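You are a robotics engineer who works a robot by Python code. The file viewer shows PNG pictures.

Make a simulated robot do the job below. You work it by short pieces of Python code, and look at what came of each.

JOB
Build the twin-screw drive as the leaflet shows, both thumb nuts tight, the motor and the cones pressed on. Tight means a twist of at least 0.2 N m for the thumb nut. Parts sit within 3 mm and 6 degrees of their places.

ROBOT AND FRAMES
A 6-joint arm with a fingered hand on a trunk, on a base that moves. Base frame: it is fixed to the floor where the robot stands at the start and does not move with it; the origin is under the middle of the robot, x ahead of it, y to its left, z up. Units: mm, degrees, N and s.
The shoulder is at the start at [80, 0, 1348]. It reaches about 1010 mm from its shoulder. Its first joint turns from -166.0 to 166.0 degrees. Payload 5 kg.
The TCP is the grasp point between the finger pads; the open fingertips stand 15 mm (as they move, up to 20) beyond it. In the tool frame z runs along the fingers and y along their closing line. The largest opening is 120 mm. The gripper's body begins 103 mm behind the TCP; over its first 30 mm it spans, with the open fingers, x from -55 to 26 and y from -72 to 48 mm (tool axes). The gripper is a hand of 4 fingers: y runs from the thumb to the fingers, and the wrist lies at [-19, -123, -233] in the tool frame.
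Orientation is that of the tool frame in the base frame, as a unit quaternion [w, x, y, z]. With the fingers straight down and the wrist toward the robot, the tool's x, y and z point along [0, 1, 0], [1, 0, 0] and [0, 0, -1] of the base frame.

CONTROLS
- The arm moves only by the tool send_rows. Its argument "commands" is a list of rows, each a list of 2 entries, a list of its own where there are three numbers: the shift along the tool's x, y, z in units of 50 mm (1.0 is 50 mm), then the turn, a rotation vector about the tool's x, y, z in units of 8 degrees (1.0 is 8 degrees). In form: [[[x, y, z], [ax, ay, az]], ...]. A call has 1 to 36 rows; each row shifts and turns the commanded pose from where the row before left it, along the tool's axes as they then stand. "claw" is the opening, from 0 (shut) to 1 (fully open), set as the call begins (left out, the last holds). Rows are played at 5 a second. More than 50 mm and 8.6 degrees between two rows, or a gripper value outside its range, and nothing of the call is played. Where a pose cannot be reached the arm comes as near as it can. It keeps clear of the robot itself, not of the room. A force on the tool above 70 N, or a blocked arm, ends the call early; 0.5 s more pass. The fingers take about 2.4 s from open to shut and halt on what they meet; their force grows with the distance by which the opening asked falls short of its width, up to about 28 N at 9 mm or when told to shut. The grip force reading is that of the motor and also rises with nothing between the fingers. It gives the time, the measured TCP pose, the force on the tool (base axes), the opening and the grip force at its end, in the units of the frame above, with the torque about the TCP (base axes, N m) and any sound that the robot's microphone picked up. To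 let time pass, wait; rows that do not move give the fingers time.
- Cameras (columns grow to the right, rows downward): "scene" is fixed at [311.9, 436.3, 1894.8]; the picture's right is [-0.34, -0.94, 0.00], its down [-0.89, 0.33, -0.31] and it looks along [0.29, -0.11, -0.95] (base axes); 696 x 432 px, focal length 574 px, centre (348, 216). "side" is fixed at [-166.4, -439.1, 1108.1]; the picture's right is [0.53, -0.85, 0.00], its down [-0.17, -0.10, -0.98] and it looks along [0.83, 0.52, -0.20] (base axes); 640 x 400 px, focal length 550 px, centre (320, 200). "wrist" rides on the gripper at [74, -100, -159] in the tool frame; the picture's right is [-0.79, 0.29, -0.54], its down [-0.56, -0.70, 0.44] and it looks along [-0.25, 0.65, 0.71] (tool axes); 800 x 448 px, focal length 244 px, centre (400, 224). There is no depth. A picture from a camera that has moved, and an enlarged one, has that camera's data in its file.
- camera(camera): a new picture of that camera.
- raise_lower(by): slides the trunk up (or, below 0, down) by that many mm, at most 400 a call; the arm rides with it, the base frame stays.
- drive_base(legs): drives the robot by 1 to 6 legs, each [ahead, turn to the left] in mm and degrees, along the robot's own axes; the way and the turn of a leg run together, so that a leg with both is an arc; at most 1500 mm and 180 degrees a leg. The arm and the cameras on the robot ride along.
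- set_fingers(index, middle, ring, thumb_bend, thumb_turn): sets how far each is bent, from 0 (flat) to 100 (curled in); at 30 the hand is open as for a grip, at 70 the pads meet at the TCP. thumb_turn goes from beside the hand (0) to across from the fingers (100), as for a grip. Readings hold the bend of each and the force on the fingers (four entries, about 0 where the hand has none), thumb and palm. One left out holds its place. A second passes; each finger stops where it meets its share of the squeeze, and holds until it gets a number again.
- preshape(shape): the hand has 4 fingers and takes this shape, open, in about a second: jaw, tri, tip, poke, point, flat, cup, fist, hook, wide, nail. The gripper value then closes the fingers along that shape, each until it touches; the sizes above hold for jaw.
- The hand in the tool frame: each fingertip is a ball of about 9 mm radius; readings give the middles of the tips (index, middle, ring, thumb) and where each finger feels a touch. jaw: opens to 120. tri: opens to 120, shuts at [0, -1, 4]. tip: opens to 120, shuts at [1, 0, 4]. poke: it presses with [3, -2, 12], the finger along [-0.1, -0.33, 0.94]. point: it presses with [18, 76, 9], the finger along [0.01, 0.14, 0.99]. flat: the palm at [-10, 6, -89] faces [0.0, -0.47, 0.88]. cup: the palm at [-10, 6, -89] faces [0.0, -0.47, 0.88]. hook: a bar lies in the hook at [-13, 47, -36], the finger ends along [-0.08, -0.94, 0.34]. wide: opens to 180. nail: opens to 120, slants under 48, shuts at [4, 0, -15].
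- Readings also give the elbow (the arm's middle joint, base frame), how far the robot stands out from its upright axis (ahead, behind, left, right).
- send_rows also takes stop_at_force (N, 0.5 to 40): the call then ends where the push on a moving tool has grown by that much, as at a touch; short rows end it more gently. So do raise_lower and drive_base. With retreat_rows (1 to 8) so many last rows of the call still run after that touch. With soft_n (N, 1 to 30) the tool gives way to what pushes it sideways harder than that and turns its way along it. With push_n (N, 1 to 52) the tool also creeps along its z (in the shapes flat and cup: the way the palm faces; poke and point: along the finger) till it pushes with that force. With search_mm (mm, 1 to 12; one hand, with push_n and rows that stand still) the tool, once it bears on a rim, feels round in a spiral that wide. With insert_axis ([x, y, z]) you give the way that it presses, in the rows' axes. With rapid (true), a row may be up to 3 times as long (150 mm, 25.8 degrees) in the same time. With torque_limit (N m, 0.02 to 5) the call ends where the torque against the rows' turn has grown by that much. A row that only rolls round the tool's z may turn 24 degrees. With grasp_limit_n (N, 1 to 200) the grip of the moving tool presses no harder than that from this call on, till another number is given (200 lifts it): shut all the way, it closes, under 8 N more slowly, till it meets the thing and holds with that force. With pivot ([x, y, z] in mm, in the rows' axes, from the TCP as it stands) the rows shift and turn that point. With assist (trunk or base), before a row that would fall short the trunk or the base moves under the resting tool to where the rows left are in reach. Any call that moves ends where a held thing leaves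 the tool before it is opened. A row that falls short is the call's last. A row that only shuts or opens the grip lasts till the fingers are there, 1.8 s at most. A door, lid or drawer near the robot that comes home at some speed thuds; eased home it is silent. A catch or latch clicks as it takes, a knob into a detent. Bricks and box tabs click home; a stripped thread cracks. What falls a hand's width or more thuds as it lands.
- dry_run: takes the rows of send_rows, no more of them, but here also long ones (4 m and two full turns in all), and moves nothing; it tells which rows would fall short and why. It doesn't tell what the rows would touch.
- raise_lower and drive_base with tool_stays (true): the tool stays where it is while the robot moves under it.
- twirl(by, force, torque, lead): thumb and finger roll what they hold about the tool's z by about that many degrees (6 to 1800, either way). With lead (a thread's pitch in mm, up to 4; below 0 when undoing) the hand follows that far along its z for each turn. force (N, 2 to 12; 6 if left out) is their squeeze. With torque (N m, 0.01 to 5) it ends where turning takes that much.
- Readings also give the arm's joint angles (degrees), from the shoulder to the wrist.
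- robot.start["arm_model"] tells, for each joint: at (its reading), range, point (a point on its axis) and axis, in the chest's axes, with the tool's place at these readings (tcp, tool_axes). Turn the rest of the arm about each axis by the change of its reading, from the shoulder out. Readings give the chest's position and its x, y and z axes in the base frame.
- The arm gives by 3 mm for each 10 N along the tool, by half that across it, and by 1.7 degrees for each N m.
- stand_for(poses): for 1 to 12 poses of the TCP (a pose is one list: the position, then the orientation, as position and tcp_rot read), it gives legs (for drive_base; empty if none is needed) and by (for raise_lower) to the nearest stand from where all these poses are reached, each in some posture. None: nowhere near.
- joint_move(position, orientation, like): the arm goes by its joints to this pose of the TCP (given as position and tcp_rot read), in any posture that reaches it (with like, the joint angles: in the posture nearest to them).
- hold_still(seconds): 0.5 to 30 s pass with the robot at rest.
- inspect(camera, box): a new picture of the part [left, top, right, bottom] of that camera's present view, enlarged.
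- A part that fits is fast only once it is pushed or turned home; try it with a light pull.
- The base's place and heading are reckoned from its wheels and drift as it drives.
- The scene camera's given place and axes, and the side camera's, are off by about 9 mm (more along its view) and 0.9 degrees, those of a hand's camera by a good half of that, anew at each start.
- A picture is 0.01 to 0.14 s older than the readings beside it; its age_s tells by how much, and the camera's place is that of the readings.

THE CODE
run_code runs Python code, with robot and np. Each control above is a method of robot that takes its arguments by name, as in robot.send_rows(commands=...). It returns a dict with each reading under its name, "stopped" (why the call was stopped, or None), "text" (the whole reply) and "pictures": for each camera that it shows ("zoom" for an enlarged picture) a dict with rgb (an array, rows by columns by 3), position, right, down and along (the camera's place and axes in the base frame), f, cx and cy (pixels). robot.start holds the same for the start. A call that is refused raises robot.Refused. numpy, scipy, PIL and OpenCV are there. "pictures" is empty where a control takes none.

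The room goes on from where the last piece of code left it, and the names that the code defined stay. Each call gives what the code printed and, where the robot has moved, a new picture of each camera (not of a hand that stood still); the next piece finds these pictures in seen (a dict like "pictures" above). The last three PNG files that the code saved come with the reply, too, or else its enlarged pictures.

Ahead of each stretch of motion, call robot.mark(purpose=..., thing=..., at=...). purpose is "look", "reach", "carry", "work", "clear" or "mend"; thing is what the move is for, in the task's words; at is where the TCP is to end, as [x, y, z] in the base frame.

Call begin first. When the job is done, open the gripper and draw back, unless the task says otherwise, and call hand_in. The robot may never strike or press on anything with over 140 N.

Request:
begin()

```text
The code runs in /workdir/runs/start0.
time: 0.0
position: [411.0, 432.9, 997.3]
tcp_rot: [0.0, 0.707, 0.707, 0.002]
ft_force: [-0.5, -0.1, 0.0]
moment: [-0.01, 0.01, 0.0]
grip_width: 119.3
finger_force: 0.0
shape: jaw
bend: [30.0, 30.0, 30.0, 30.0, 97.0]
finger forces: [0.1, 0.1, 0.0, 0.0, 0.0, 0.0]
fingertips: [[7.8, 67.9, 3.3], [-14.1, 68.9, 5.1], [-35.8, 69.1, -0.3], [0.1, -69.6, 1.6]]
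joint angles: [-63.3, 25.5, 0.0, 113.8, -36.5, -115.2, 40.2]
elbow: [174.8, 189.2, 998.9]
trunk travel left (down, up): [-628.0, 212.0]
robot x, y, heading: [-3.9, -3.0, -0.1]
stands out: [502.0, 296.0, 523.0, 338.0]
chest position: [0.7, -0.6, 1348.0]
chest axes: [[1.0, 0.0, -0.0001], [0.0, 1.0, -0.0001], [0.0001, 0.0001, 1.0]]
at 0 s; pictures: scene, wrist, side
```

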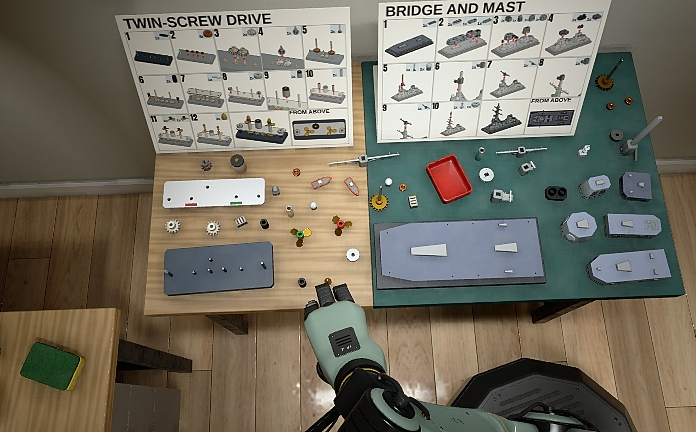

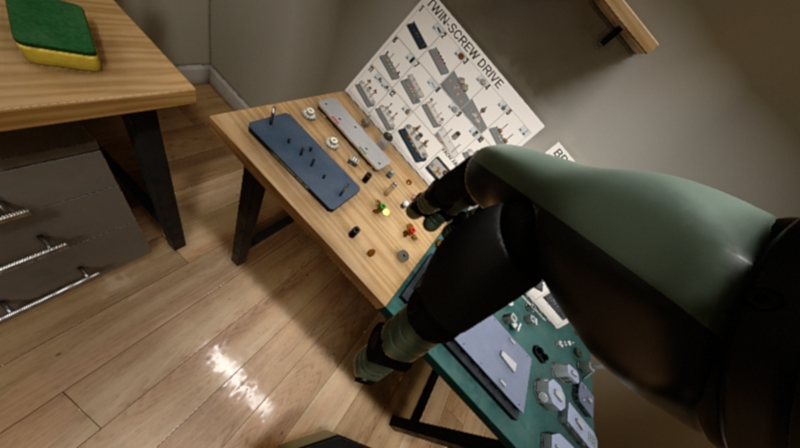

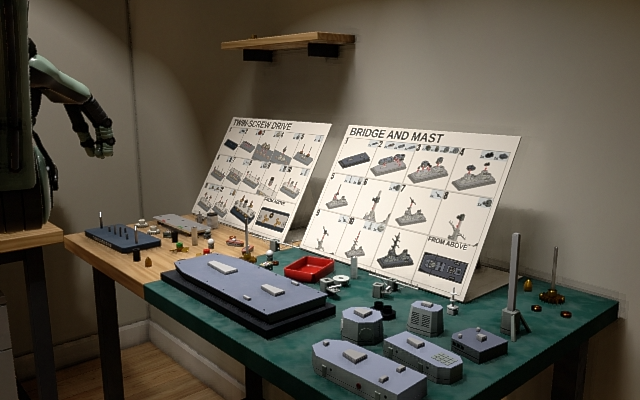

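```python
import numpy as np, cv2
from PIL import Image
print(robot.start.keys())
print(robot.start['arm_model'])
def save(rgb,name): Image.fromarray(np.asarray(rgb).astype(np.uint8)).save(name)
r=robot.inspect(camera='scene',box=[110,0,360,160]); z=r['pictures']['zoom']; print(z['rgb'].shape,{k:v for k,v in z.items() if k!='rgb'}); save(z['rgb'],'a.png')
r=robot.inspect(camera='scene',box=[140,145,400,310]); z=r['pictures']['zoom']; save(z['rgb'],'b.png')
print(r['text'])
```

```text
dict_keys(['stopped', 'text', 'time', 'position', 'tcp_rot', 'ft_force', 'moment', 'grip_width', 'finger_force', 'shape', 'bend', 'finger forces', 'fingertips', 'joint angles', 'elbow', 'trunk travel left (down, up)', 'robot x, y, heading', 'stands out', 'chest position', 'chest axes', 'pictures', 'arm_model'])
{'at': [-63.34, 25.46, 0.0, 113.81, -36.53, -115.17, 40.21], 'range': [[-164.0, 164.0], [-66.0, 124.0], [0.0, 0.0], [2.0, 147.0], [-164.0, 164.0], [-115.0, 115.0], [-172.0, 172.0]], 'point': [[79.9, -0.2, 105.1], [79.9, -0.2, 0.1], [103.5, 46.7, -110.2], [174.1, 187.5, -350.8], [219.1, 277.1, -293.7], [286.8, 411.9, -118.5], [329.1, 412.1, -174.3]], 'axis': [[0.0001, 0.0001, -1.0], [0.8937, -0.4486, 0.0], [0.0, 0.0, 0.0], [0.8937, -0.4486, 0.0], [0.2927, 0.5831, 0.7578], [0.5158, -0.7636, 0.3883], [0.6042, 0.003, -0.7968]], 'slides': [False, False, False, False, False, False, False], 'tcp': [410.4, 432.1, -351.1], 'tool_axes': [[-0.0018, 1.0, 0.0023], [1.0, 0.0018, 0.003], [0.003, 0.0024, -1.0]]}
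(432, 696, 3) {'position': array([ 311.9,  436.3, 1894.8]), 'right': array([-0.3447, -0.9387,  0.    ]), 'down': array([-0.8929,  0.3279, -0.3085]), 'along': array([ 0.2896, -0.1063, -0.9512]), 'f': 1550.6, 'cx': 653.1, 'cy': 583.2, 'age_s': 0.072}
2.62 times; it has an f, cx and cy of its own
at 0 s; pictures: a.png, b.png
```

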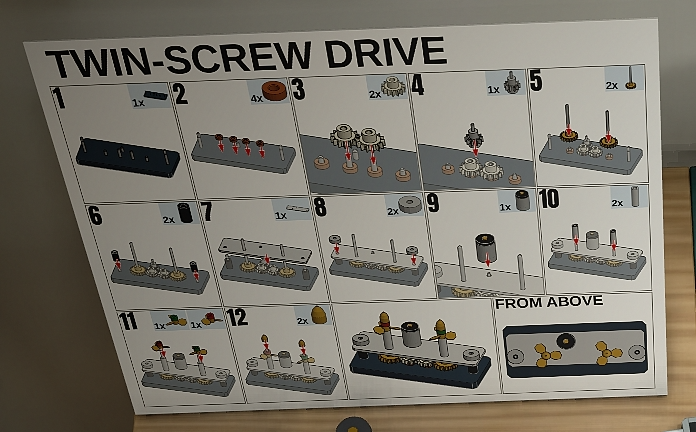

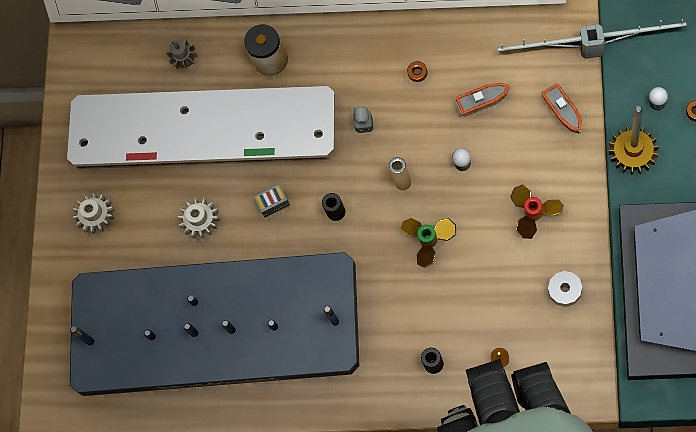

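```python
def zoom(cam,box,name=None,up=1):
    r=robot.inspect(camera=cam,box=[int(b) for b in box]); z=r['pictures']['zoom']
    if name:
        im=np.asarray(z['rgb']).astype(np.uint8)
        if up!=1: im=cv2.resize(im,None,fx=up,fy=up,interpolation=cv2.INTER_CUBIC)
        save(im,name)
    return z
zoom('scene',[120,22,236,94],'a.png',2);
zoom('scene',[210,15,326+24,87+15],'b.png',2);
zoom('scene',[135,70,251,142+10],'c.png',2);
```

```text
at 0 s; pictures: a.png, b.png, c.png
```

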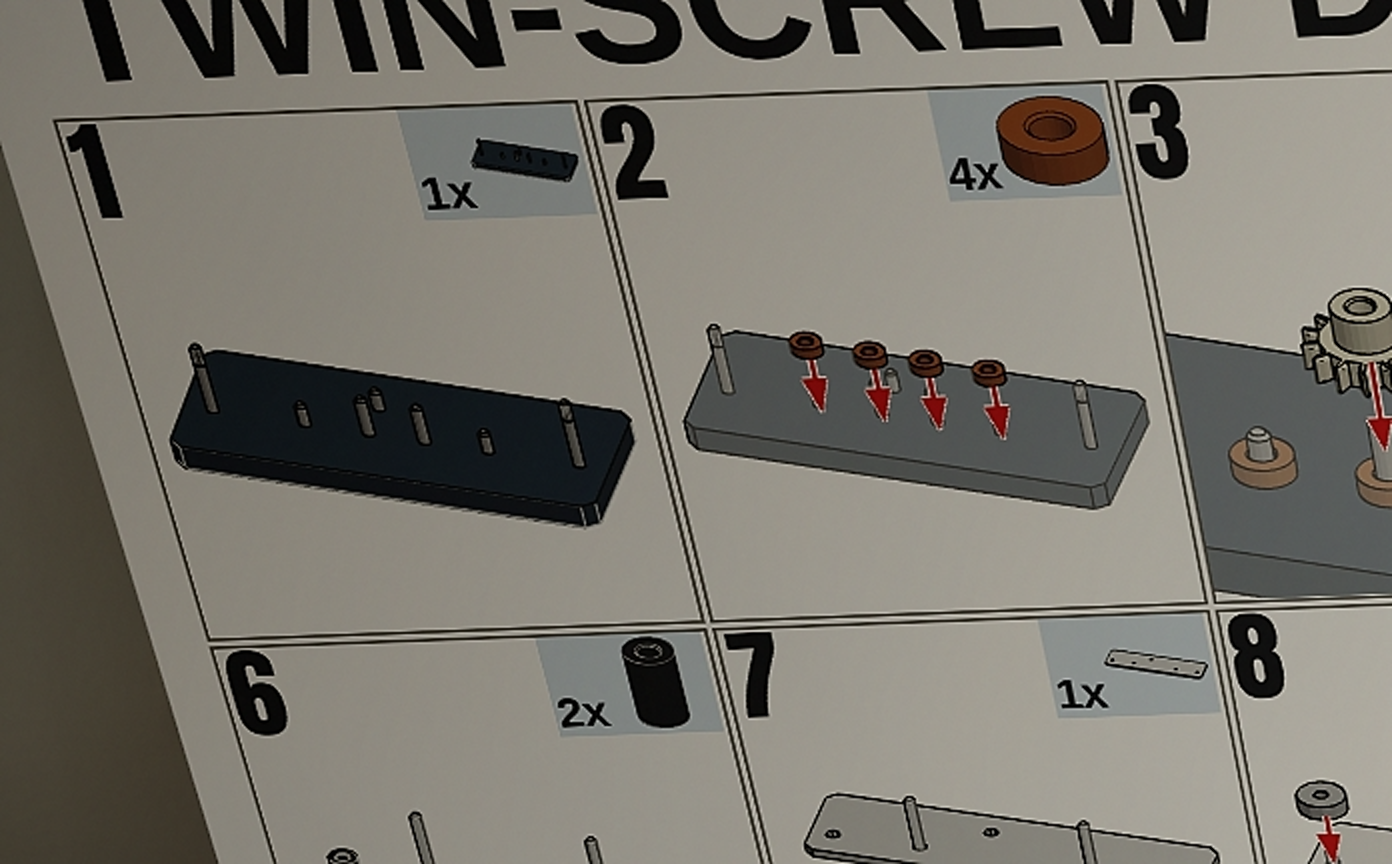

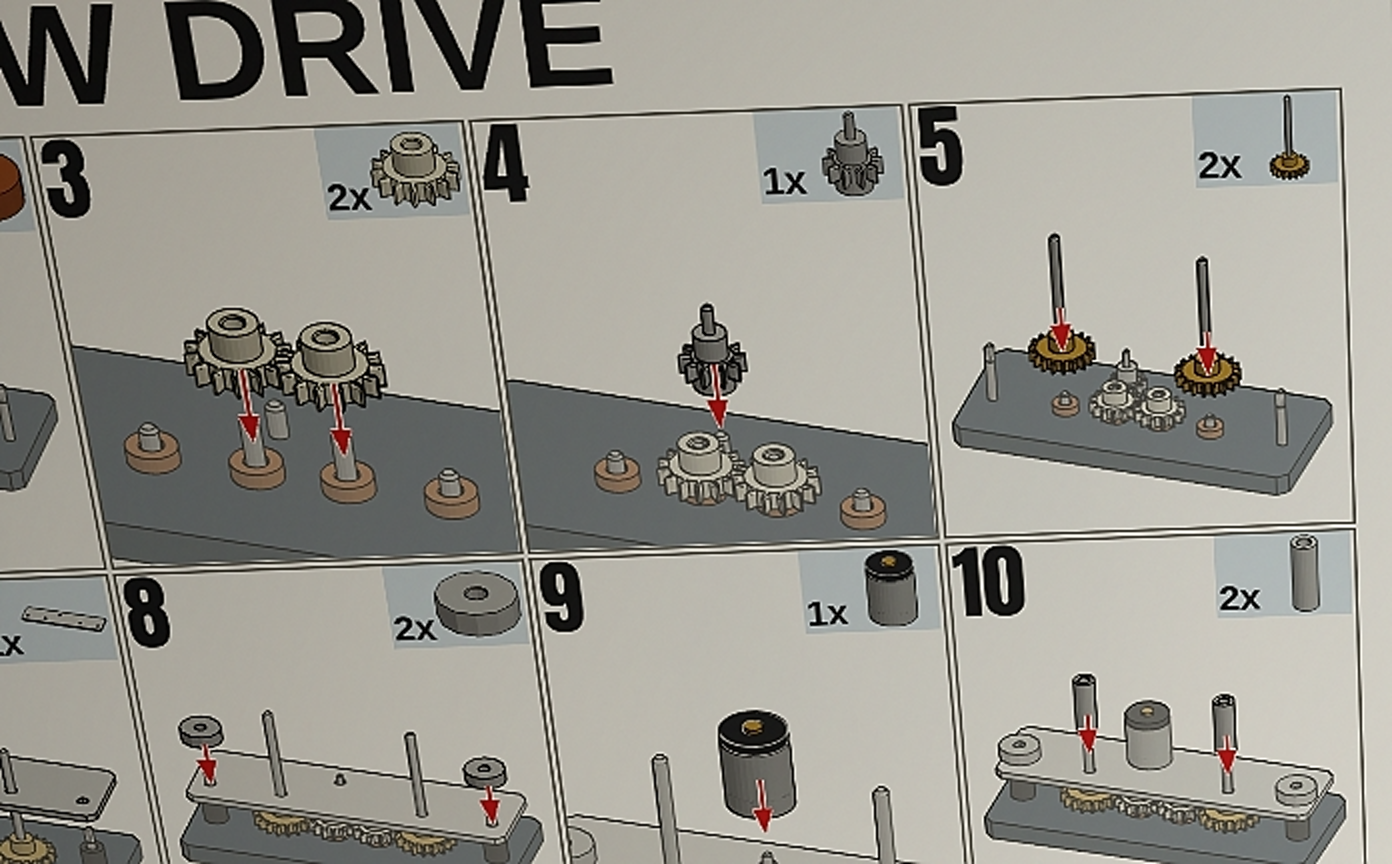

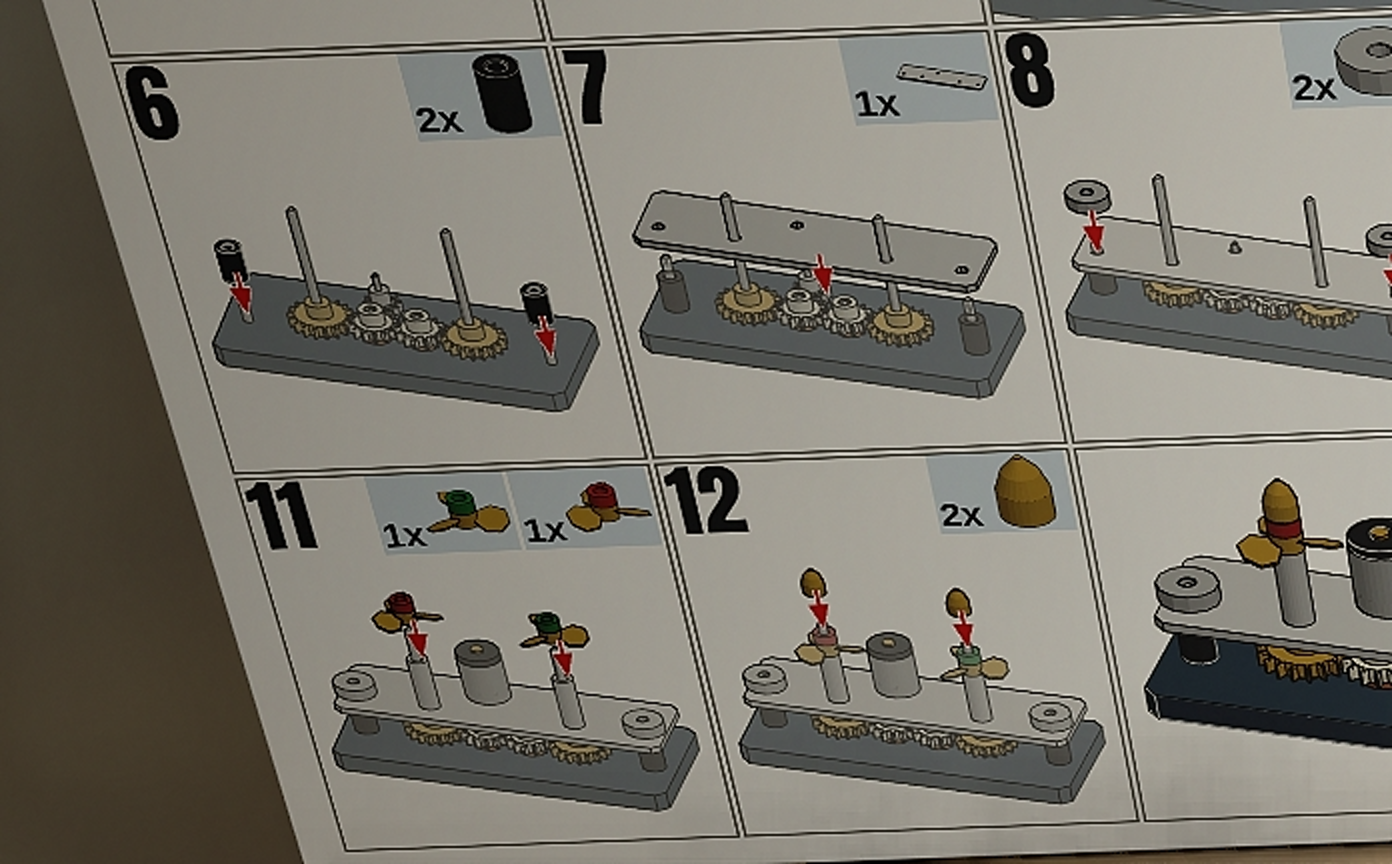

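```python
zoom('scene',[228,85,354,155],'a.png',2);
zoom('scene',[360,130,540,240],'b.png',2);
zoom('scene',[540,40,696,220],'c.png',2);
```

```text
at 0 s; pictures: a.png, b.png, c.png
```

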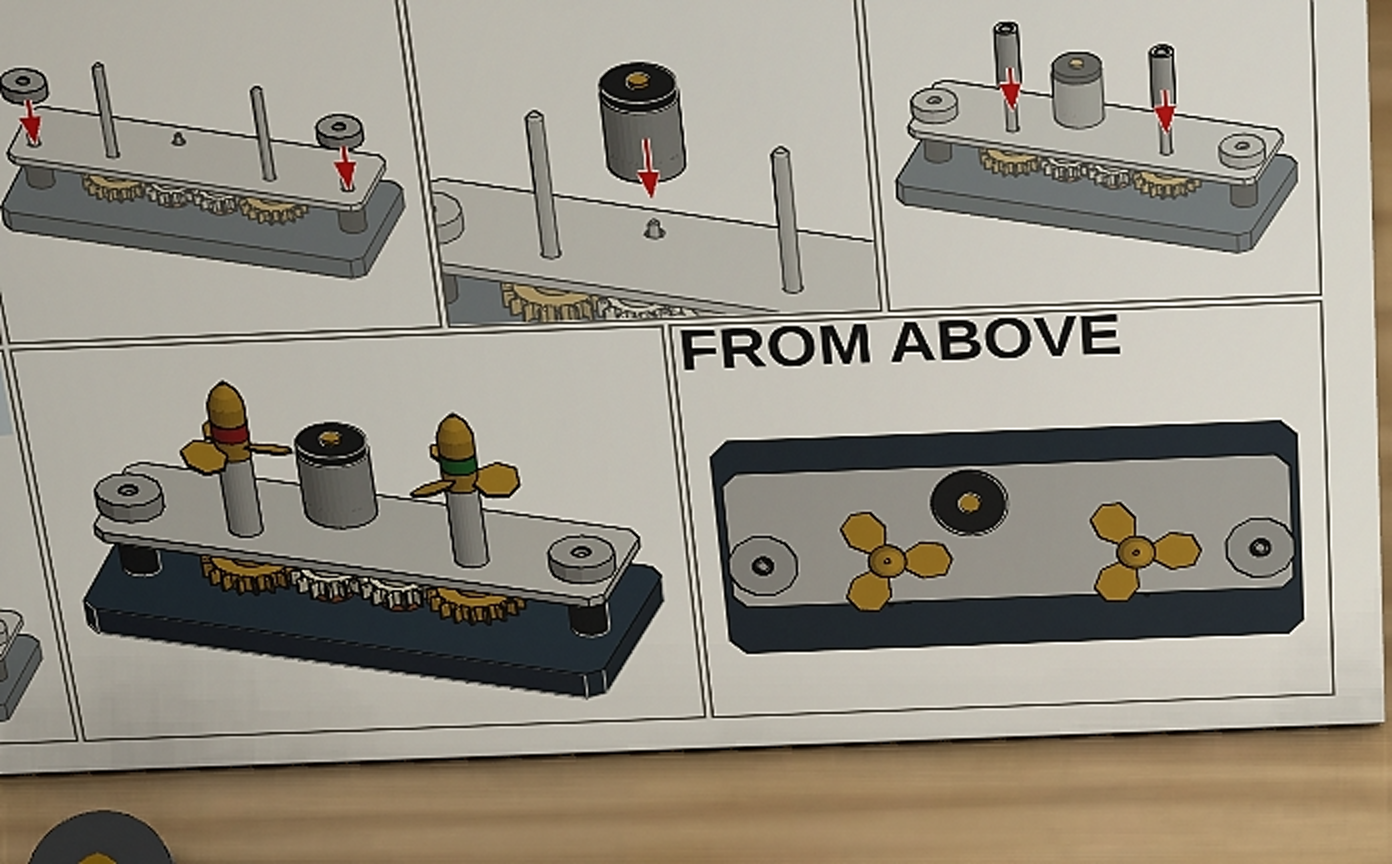

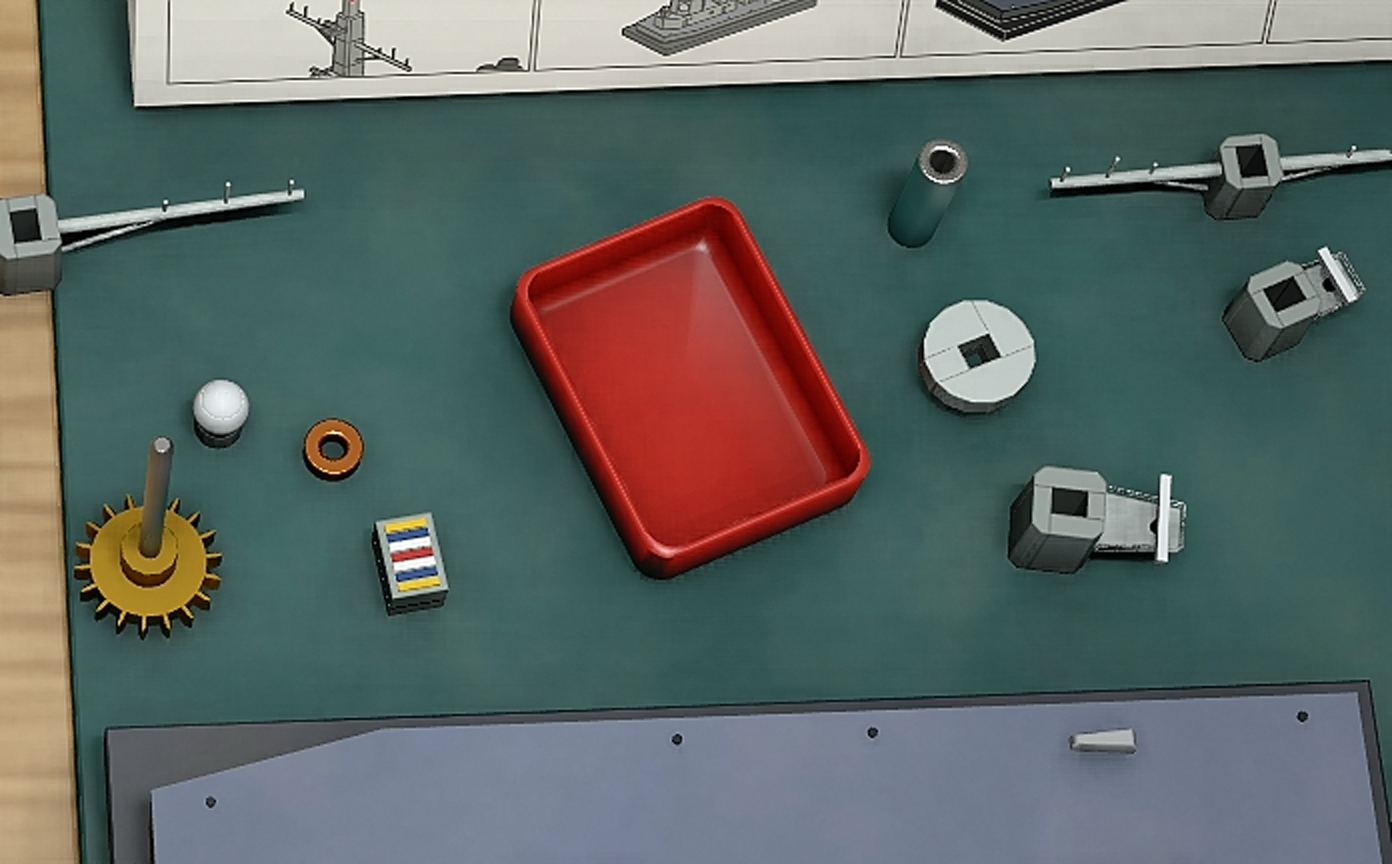

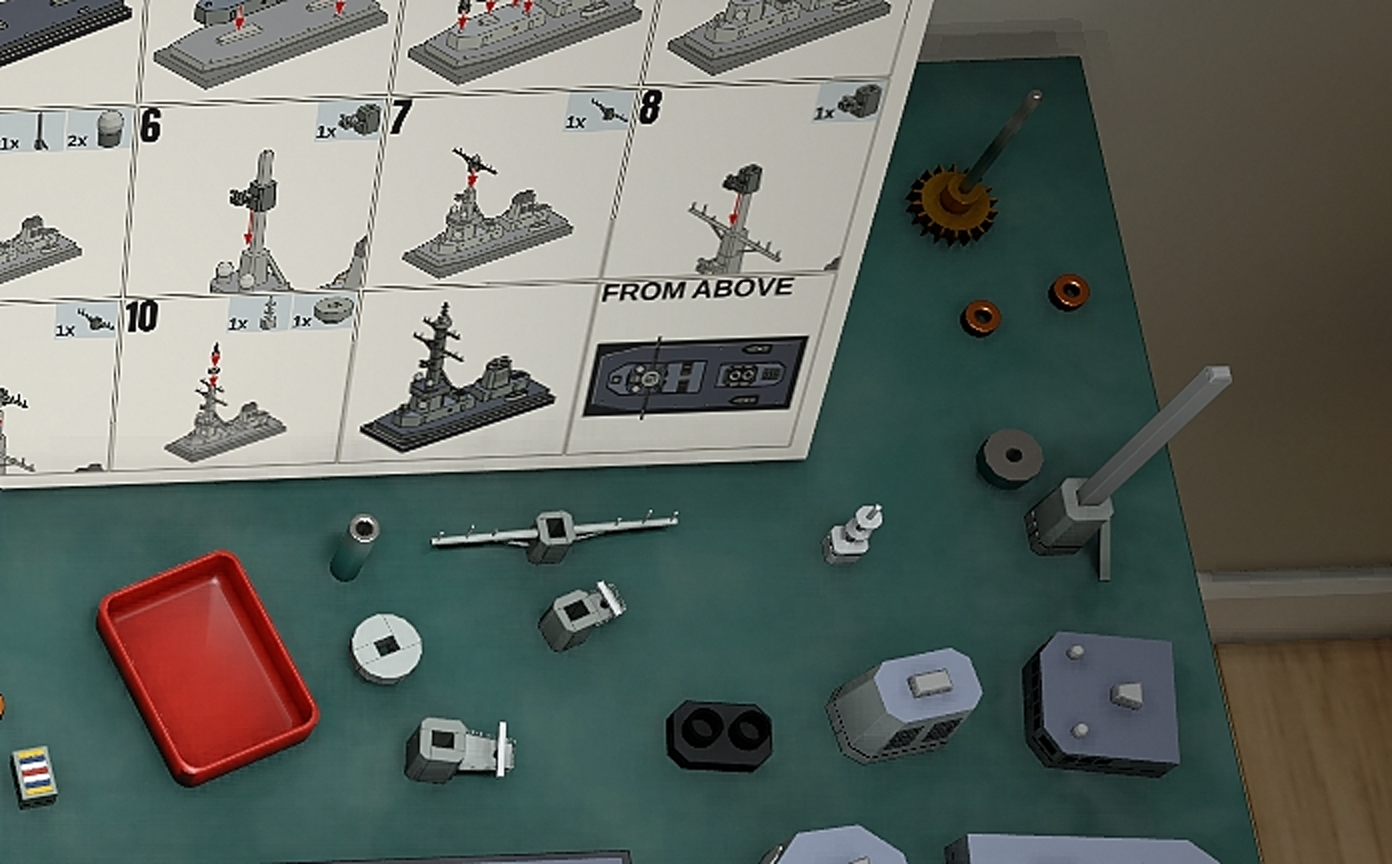

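```python
zoom('side',[470,220,630,330],'a.png',2);
zoom('side',[70,190,200,280],'b.png',2);
zoom('side',[170,195,300,285],'c.png',2);
```

```text
at 0 s; pictures: a.png, b.png, c.png
```

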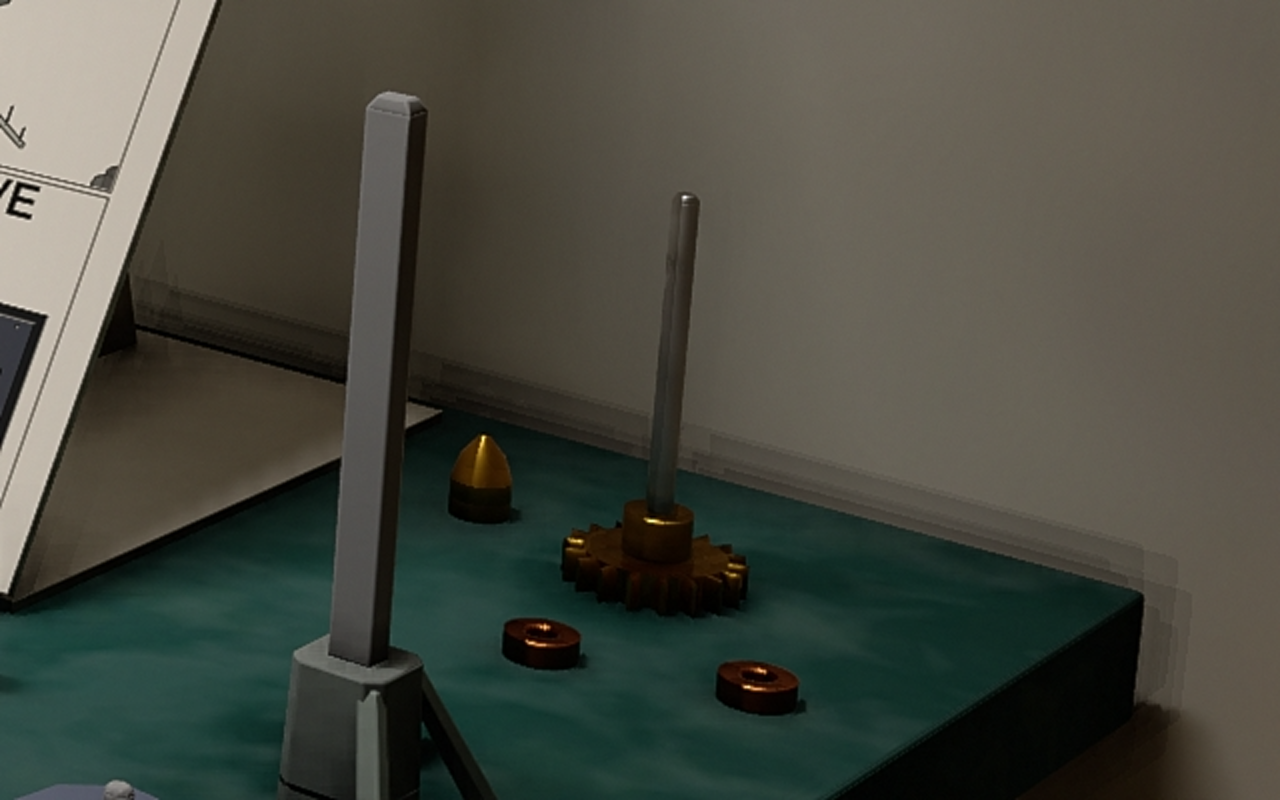

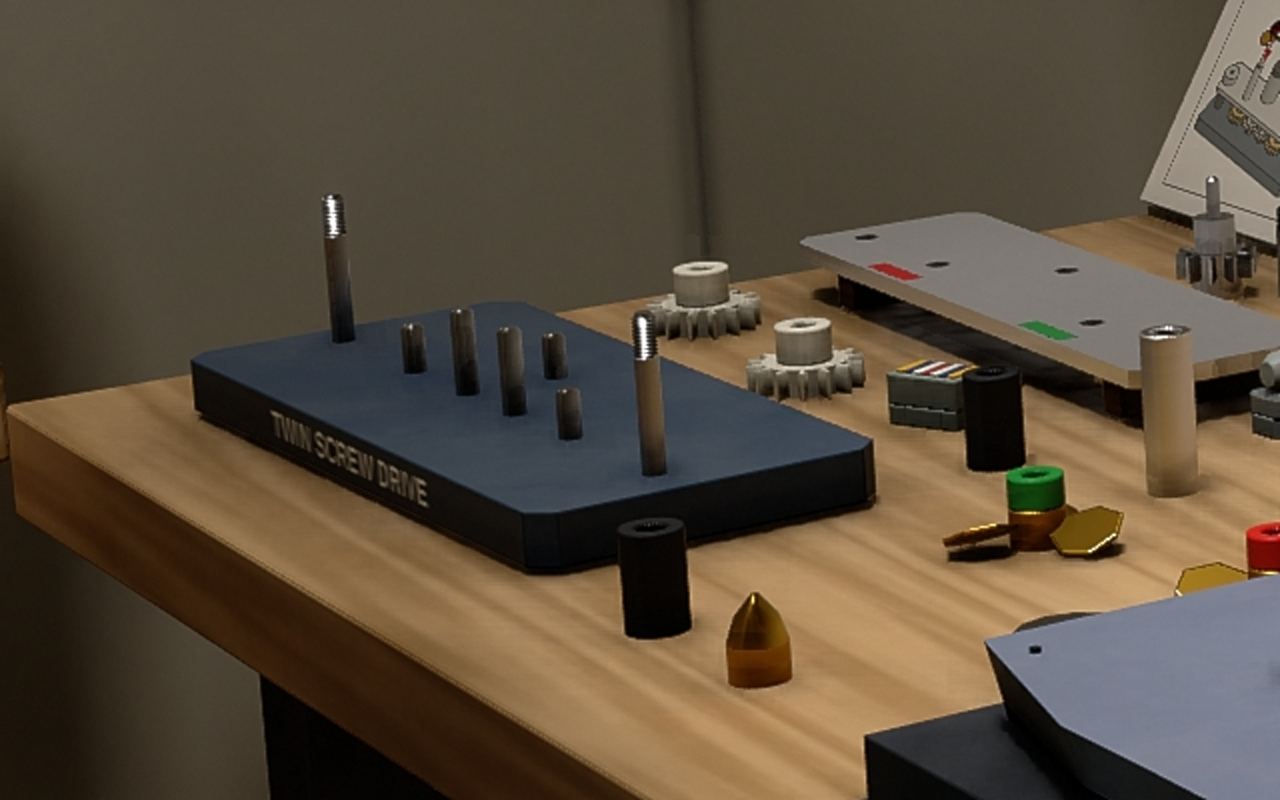

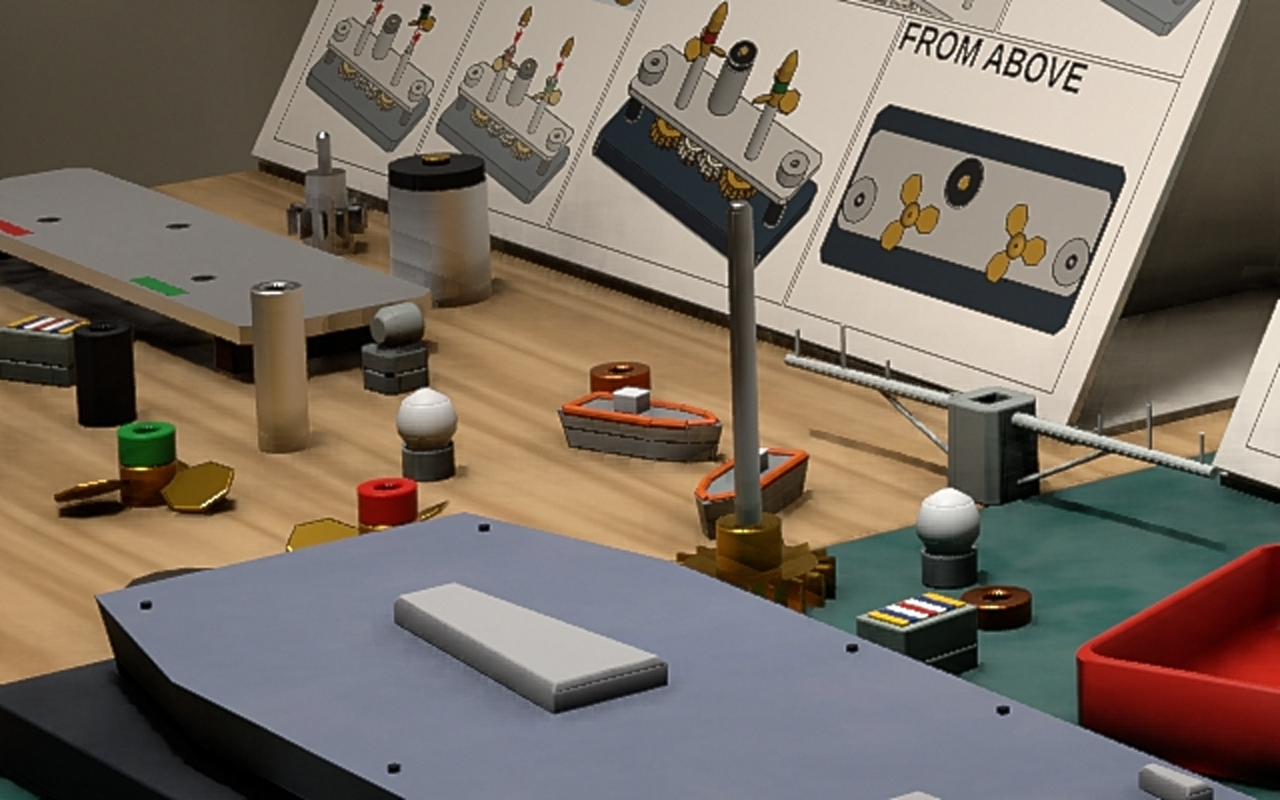

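```python
import pickle, time
from scipy.spatial.transform import Rotation as Rot
from scipy.optimize import least_squares
np.set_printoptions(precision=2,suppress=True,linewidth=160)
SZ={'scene':(696,432),'side':(640,400),'wrist':(800,448)}
def hires(cam,box=None,K=6):
    """mosaic at K x; returns dict with rgb, off (orig px of top left), K and the camera data"""
    W,H=SZ[cam]
    if box is None: box=[0,0,W,H]
    tw,th=W/K,H/K
    l,t,r_,b=[int(round(v)) for v in box]
    l=max(l,0);t=max(t,0);r_=min(r_,W);b=min(b,H)
    out=np.zeros(((b-t)*K,(r_-l)*K,3),np.uint8)
    nx=int(np.ceil((r_-l)/(tw-4))); ny=int(np.ceil((b-t)/(th-4)))
    f0={'scene':574.,'side':550.,'wrist':244.}[cam]
    for j in range(ny):
        for i in range(nx):
            x0=min(max(l+i*(tw-4)-2,0),W-tw); y0=min(max(t+j*(th-4)-2,0),H-th)
            z=robot.inspect(camera=cam,box=[x0,y0,x0+tw,y0+th])['pictures']['zoom']
            k=z['f']/F0[cam]
            # output px (u,v) centre -> orig coords -> zoom px
            s=k/K
            M=np.array([[s,0,(l+0.5/K-W/2)*k+z['cx']-0.5],[0,s,(t+0.5/K-H/2)*k+z['cy']-0.5]])
            im=np.asarray(z['rgb']).astype(np.uint8)
            w=cv2.warpAffine(im,M,(out.shape[1],out.shape[0]),flags=cv2.INTER_CUBIC|cv2.WARP_INVERSE_MAP)
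            m=cv2.warpAffine(np.full(im.shape[:2],255,np.uint8),M,(out.shape[1],out.shape[0]),flags=cv2.INTER_LINEAR|cv2.WARP_INVERSE_MAP)==255
            m=cv2.erode(m.astype(np.uint8),np.ones((5,5),np.uint8))>0
            out[m]=w[m]
    return dict(rgb=out,off=np.array([l,t],float),K=K,cam=cam,position=np.array(z['position']),right=np.array(z['right']),down=np.array(z['down']),along=np.array(z['along']))
F0={c:robot.start['pictures'][c]['f'] for c in SZ}
print(F0,{c:{k:v for k,v in robot.start['pictures'][c].items() if k!='rgb'} for c in SZ})
t0=time.time()
S0=hires('scene',[130,40,696,320]); print(time.time()-t0)
D0=hires('side',[50,100,640,400]); print(time.time()-t0)
W0=hires('wrist',[200,80,600,448]); print(time.time()-t0)
pickle.dump((S0,D0,W0),open('start.pkl','wb'))
def view(H,box,name,scale=None,marks=None,gain=1.0,polys=None,step=None):
    K=H['K']; l,t,r_,b=box
    if scale is None: scale=min(1400/(r_-l),900/(b-t))
    s=K/scale
    M=np.array([[s,0,(l+0.5/scale-H['off'][0])*K-0.5],[0,s,(t+0.5/scale-H['off'][1])*K-0.5]])
    im=cv2.warpAffine(H['rgb'],M,(int((r_-l)*scale),int((b-t)*scale)),flags=cv2.INTER_CUBIC|cv2.WARP_INVERSE_MAP)
    if gain!=1: im=(255*(im/255.)**(1/gain)).astype(np.uint8)
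    im=np.ascontiguousarray(im)
    if step is None: step=[st for st in (1,2,5,10,20,50,100) if st*scale>=45][0]
    for x in range(int(np.ceil(l/step))*step,int(r_)+1,step):
        u=int(round((x-l)*scale)); cv2.line(im,(u,0),(u,8),(255,255,0),1); cv2.putText(im,str(x),(u+2,20),0,0.4,(255,255,0),1)
    for y in range(int(np.ceil(t/step))*step,int(b)+1,step):
        v=int(round((y-t)*scale)); cv2.line(im,(0,v),(8,v),(255,255,0),1); cv2.putText(im,str(y),(10,v+4),0,0.4,(255,255,0),1)
    if marks is not None:
        for p in marks:
            u=(np.array(p)-[l,t])*scale-0.5
            cv2.drawMarker(im,(int(round(u[0])),int(round(u[1]))),(255,0,255),cv2.MARKER_CROSS,9,1)
    if polys is not None:
        for P in polys:
            U=((np.array(P)-[l,t])*scale-0.5)*16
            cv2.polylines(im,[U.astype(np.int32)],False,(0,255,255),1,cv2.LINE_AA,4)
    if name: save(im,name)
    return im
view(S0,[155,145,295,235],'a.png',10); view(S0,[155,225,295,305],'b.png',10); view(S0,[280,150,420,295],'c.png',8);
print(robot.camera(camera='scene')['text'])
```

```text
{'scene': 574.3, 'side': 549.5, 'wrist': 243.5} {'scene': {'position': array([ 311.9,  436.3, 1894.8]), 'right': array([-0.34, -0.94,  0.  ]), 'down': array([-0.89,  0.33, -0.31]), 'along': array([ 0.29, -0.11, -0.95]), 'f': 574.3, 'cx': 348.0, 'cy': 216.0, 'age_s': 0.072}, 'side': {'position': array([-166.4, -439.1, 1108.1]), 'right': array([ 0.53, -0.85,  0.  ]), 'down': array([-0.17, -0.1 , -0.98]), 'along': array([ 0.83,  0.52, -0.2 ]), 'f': 549.5, 'cx': 320.0, 'cy': 200.0, 'age_s': 0.086}, 'wrist': {'position': array([ 309.7,  504.9, 1154.2]), 'right': array([ 0.29, -0.79,  0.54]), 'down': array([-0.7 , -0.56, -0.44]), 'along': array([ 0.66, -0.25, -0.71]), 'f': 243.5, 'cx': 400.0, 'cy': 224.0, 'age_s': 0.038}}
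18.182304620742798
35.42723512649536
51.685920000076294
taken
at 0 s; pictures: a.png, b.png, c.png
```

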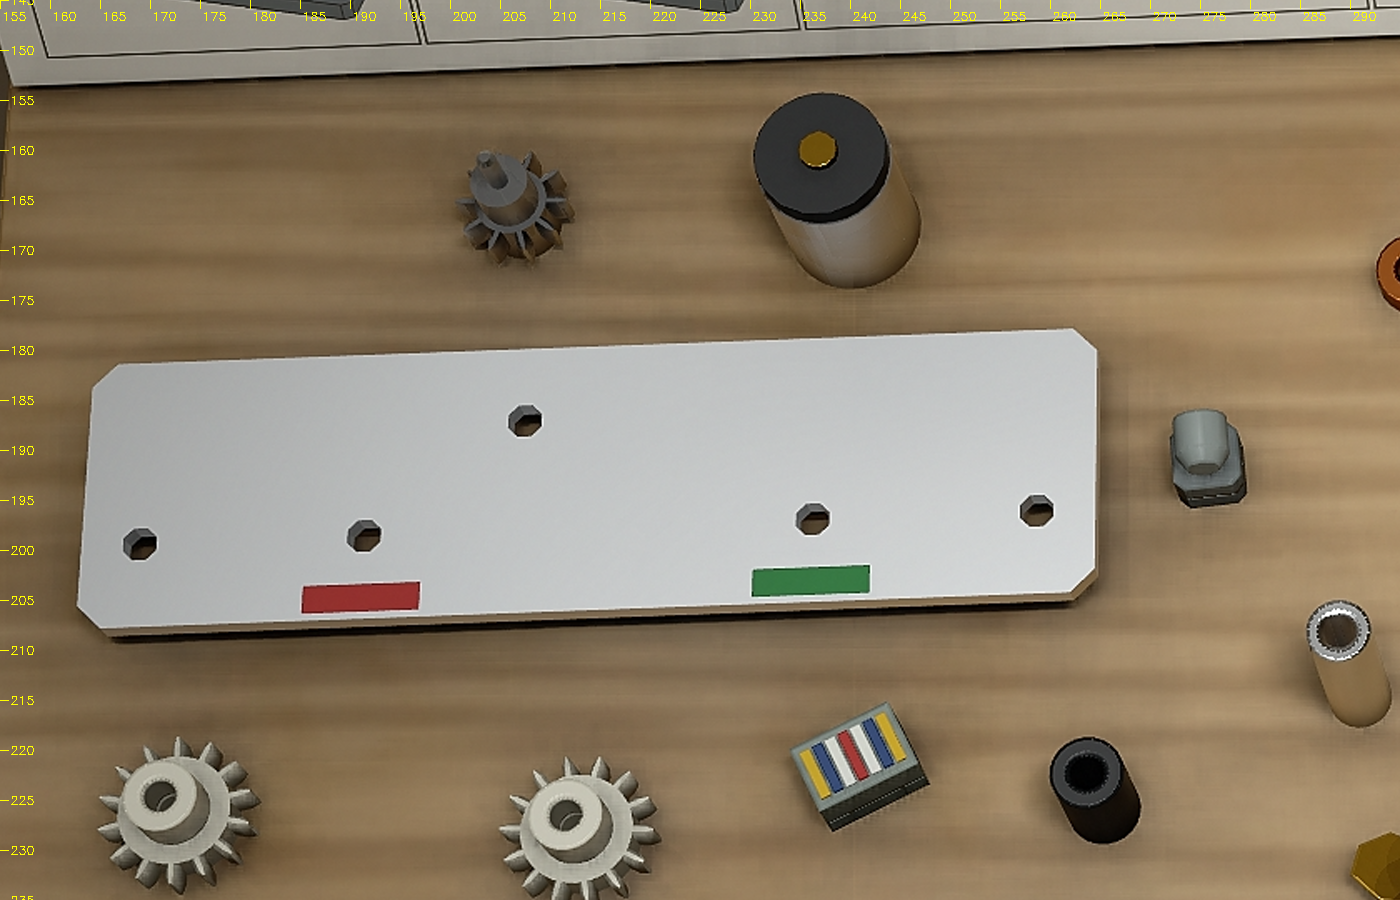

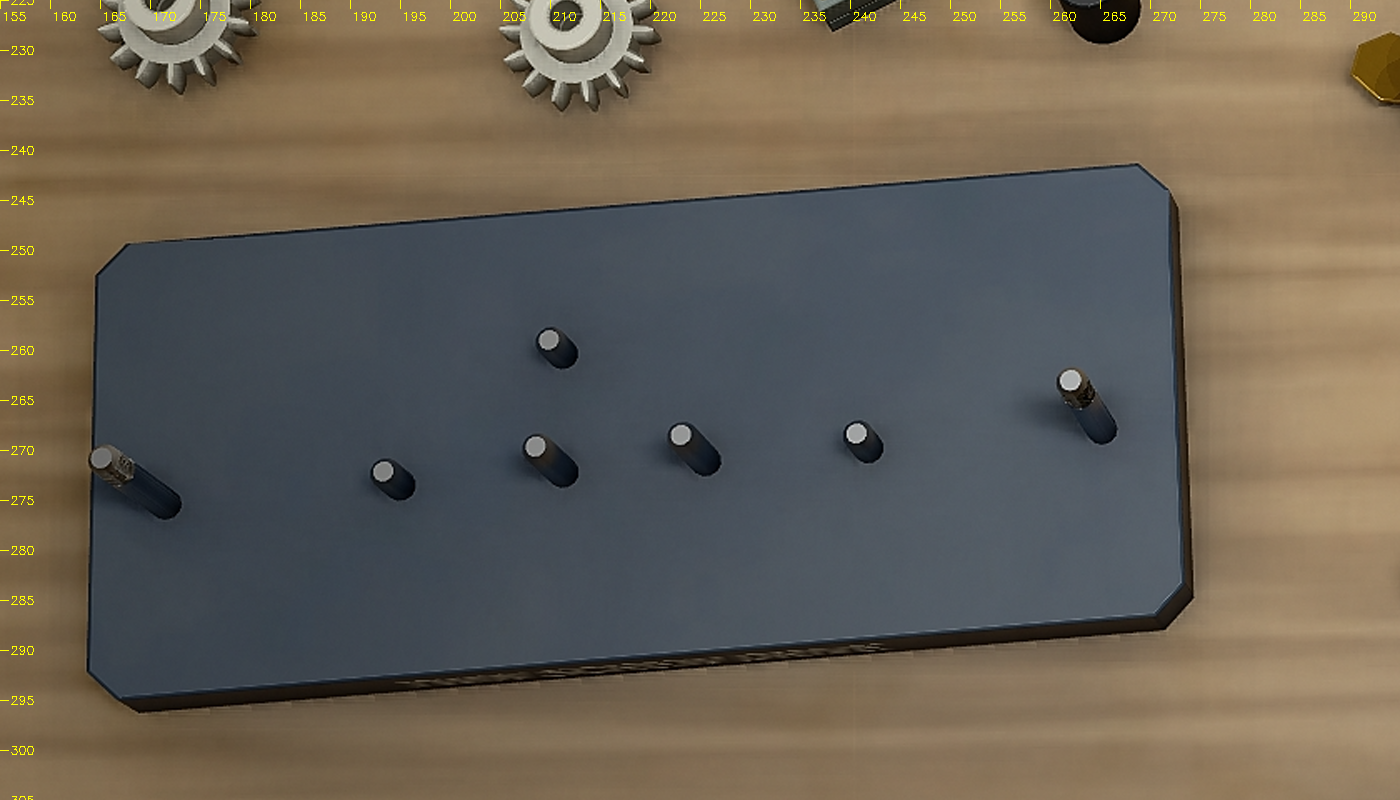

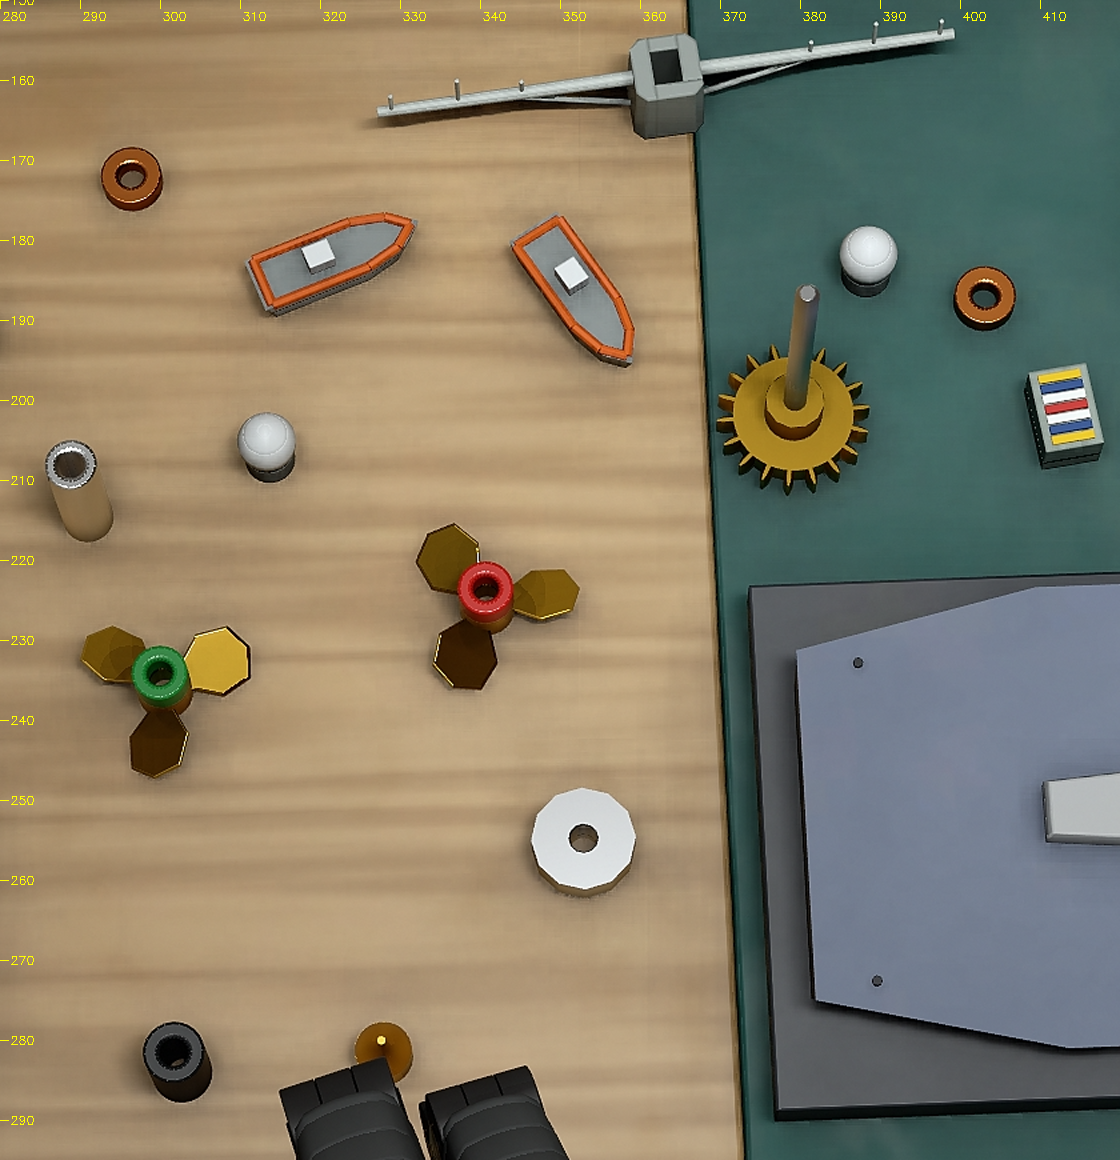

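```python
view(D0,[80,200,170,270],'a.png',14,gain=1.3); view(D0,[160,200,260,265],'b.png',14,gain=1.3); view(W0,[240,85,440,270],'c.png',6,gain=1.3);
```

```text
at 0 s; pictures: a.png, b.png, c.png
```

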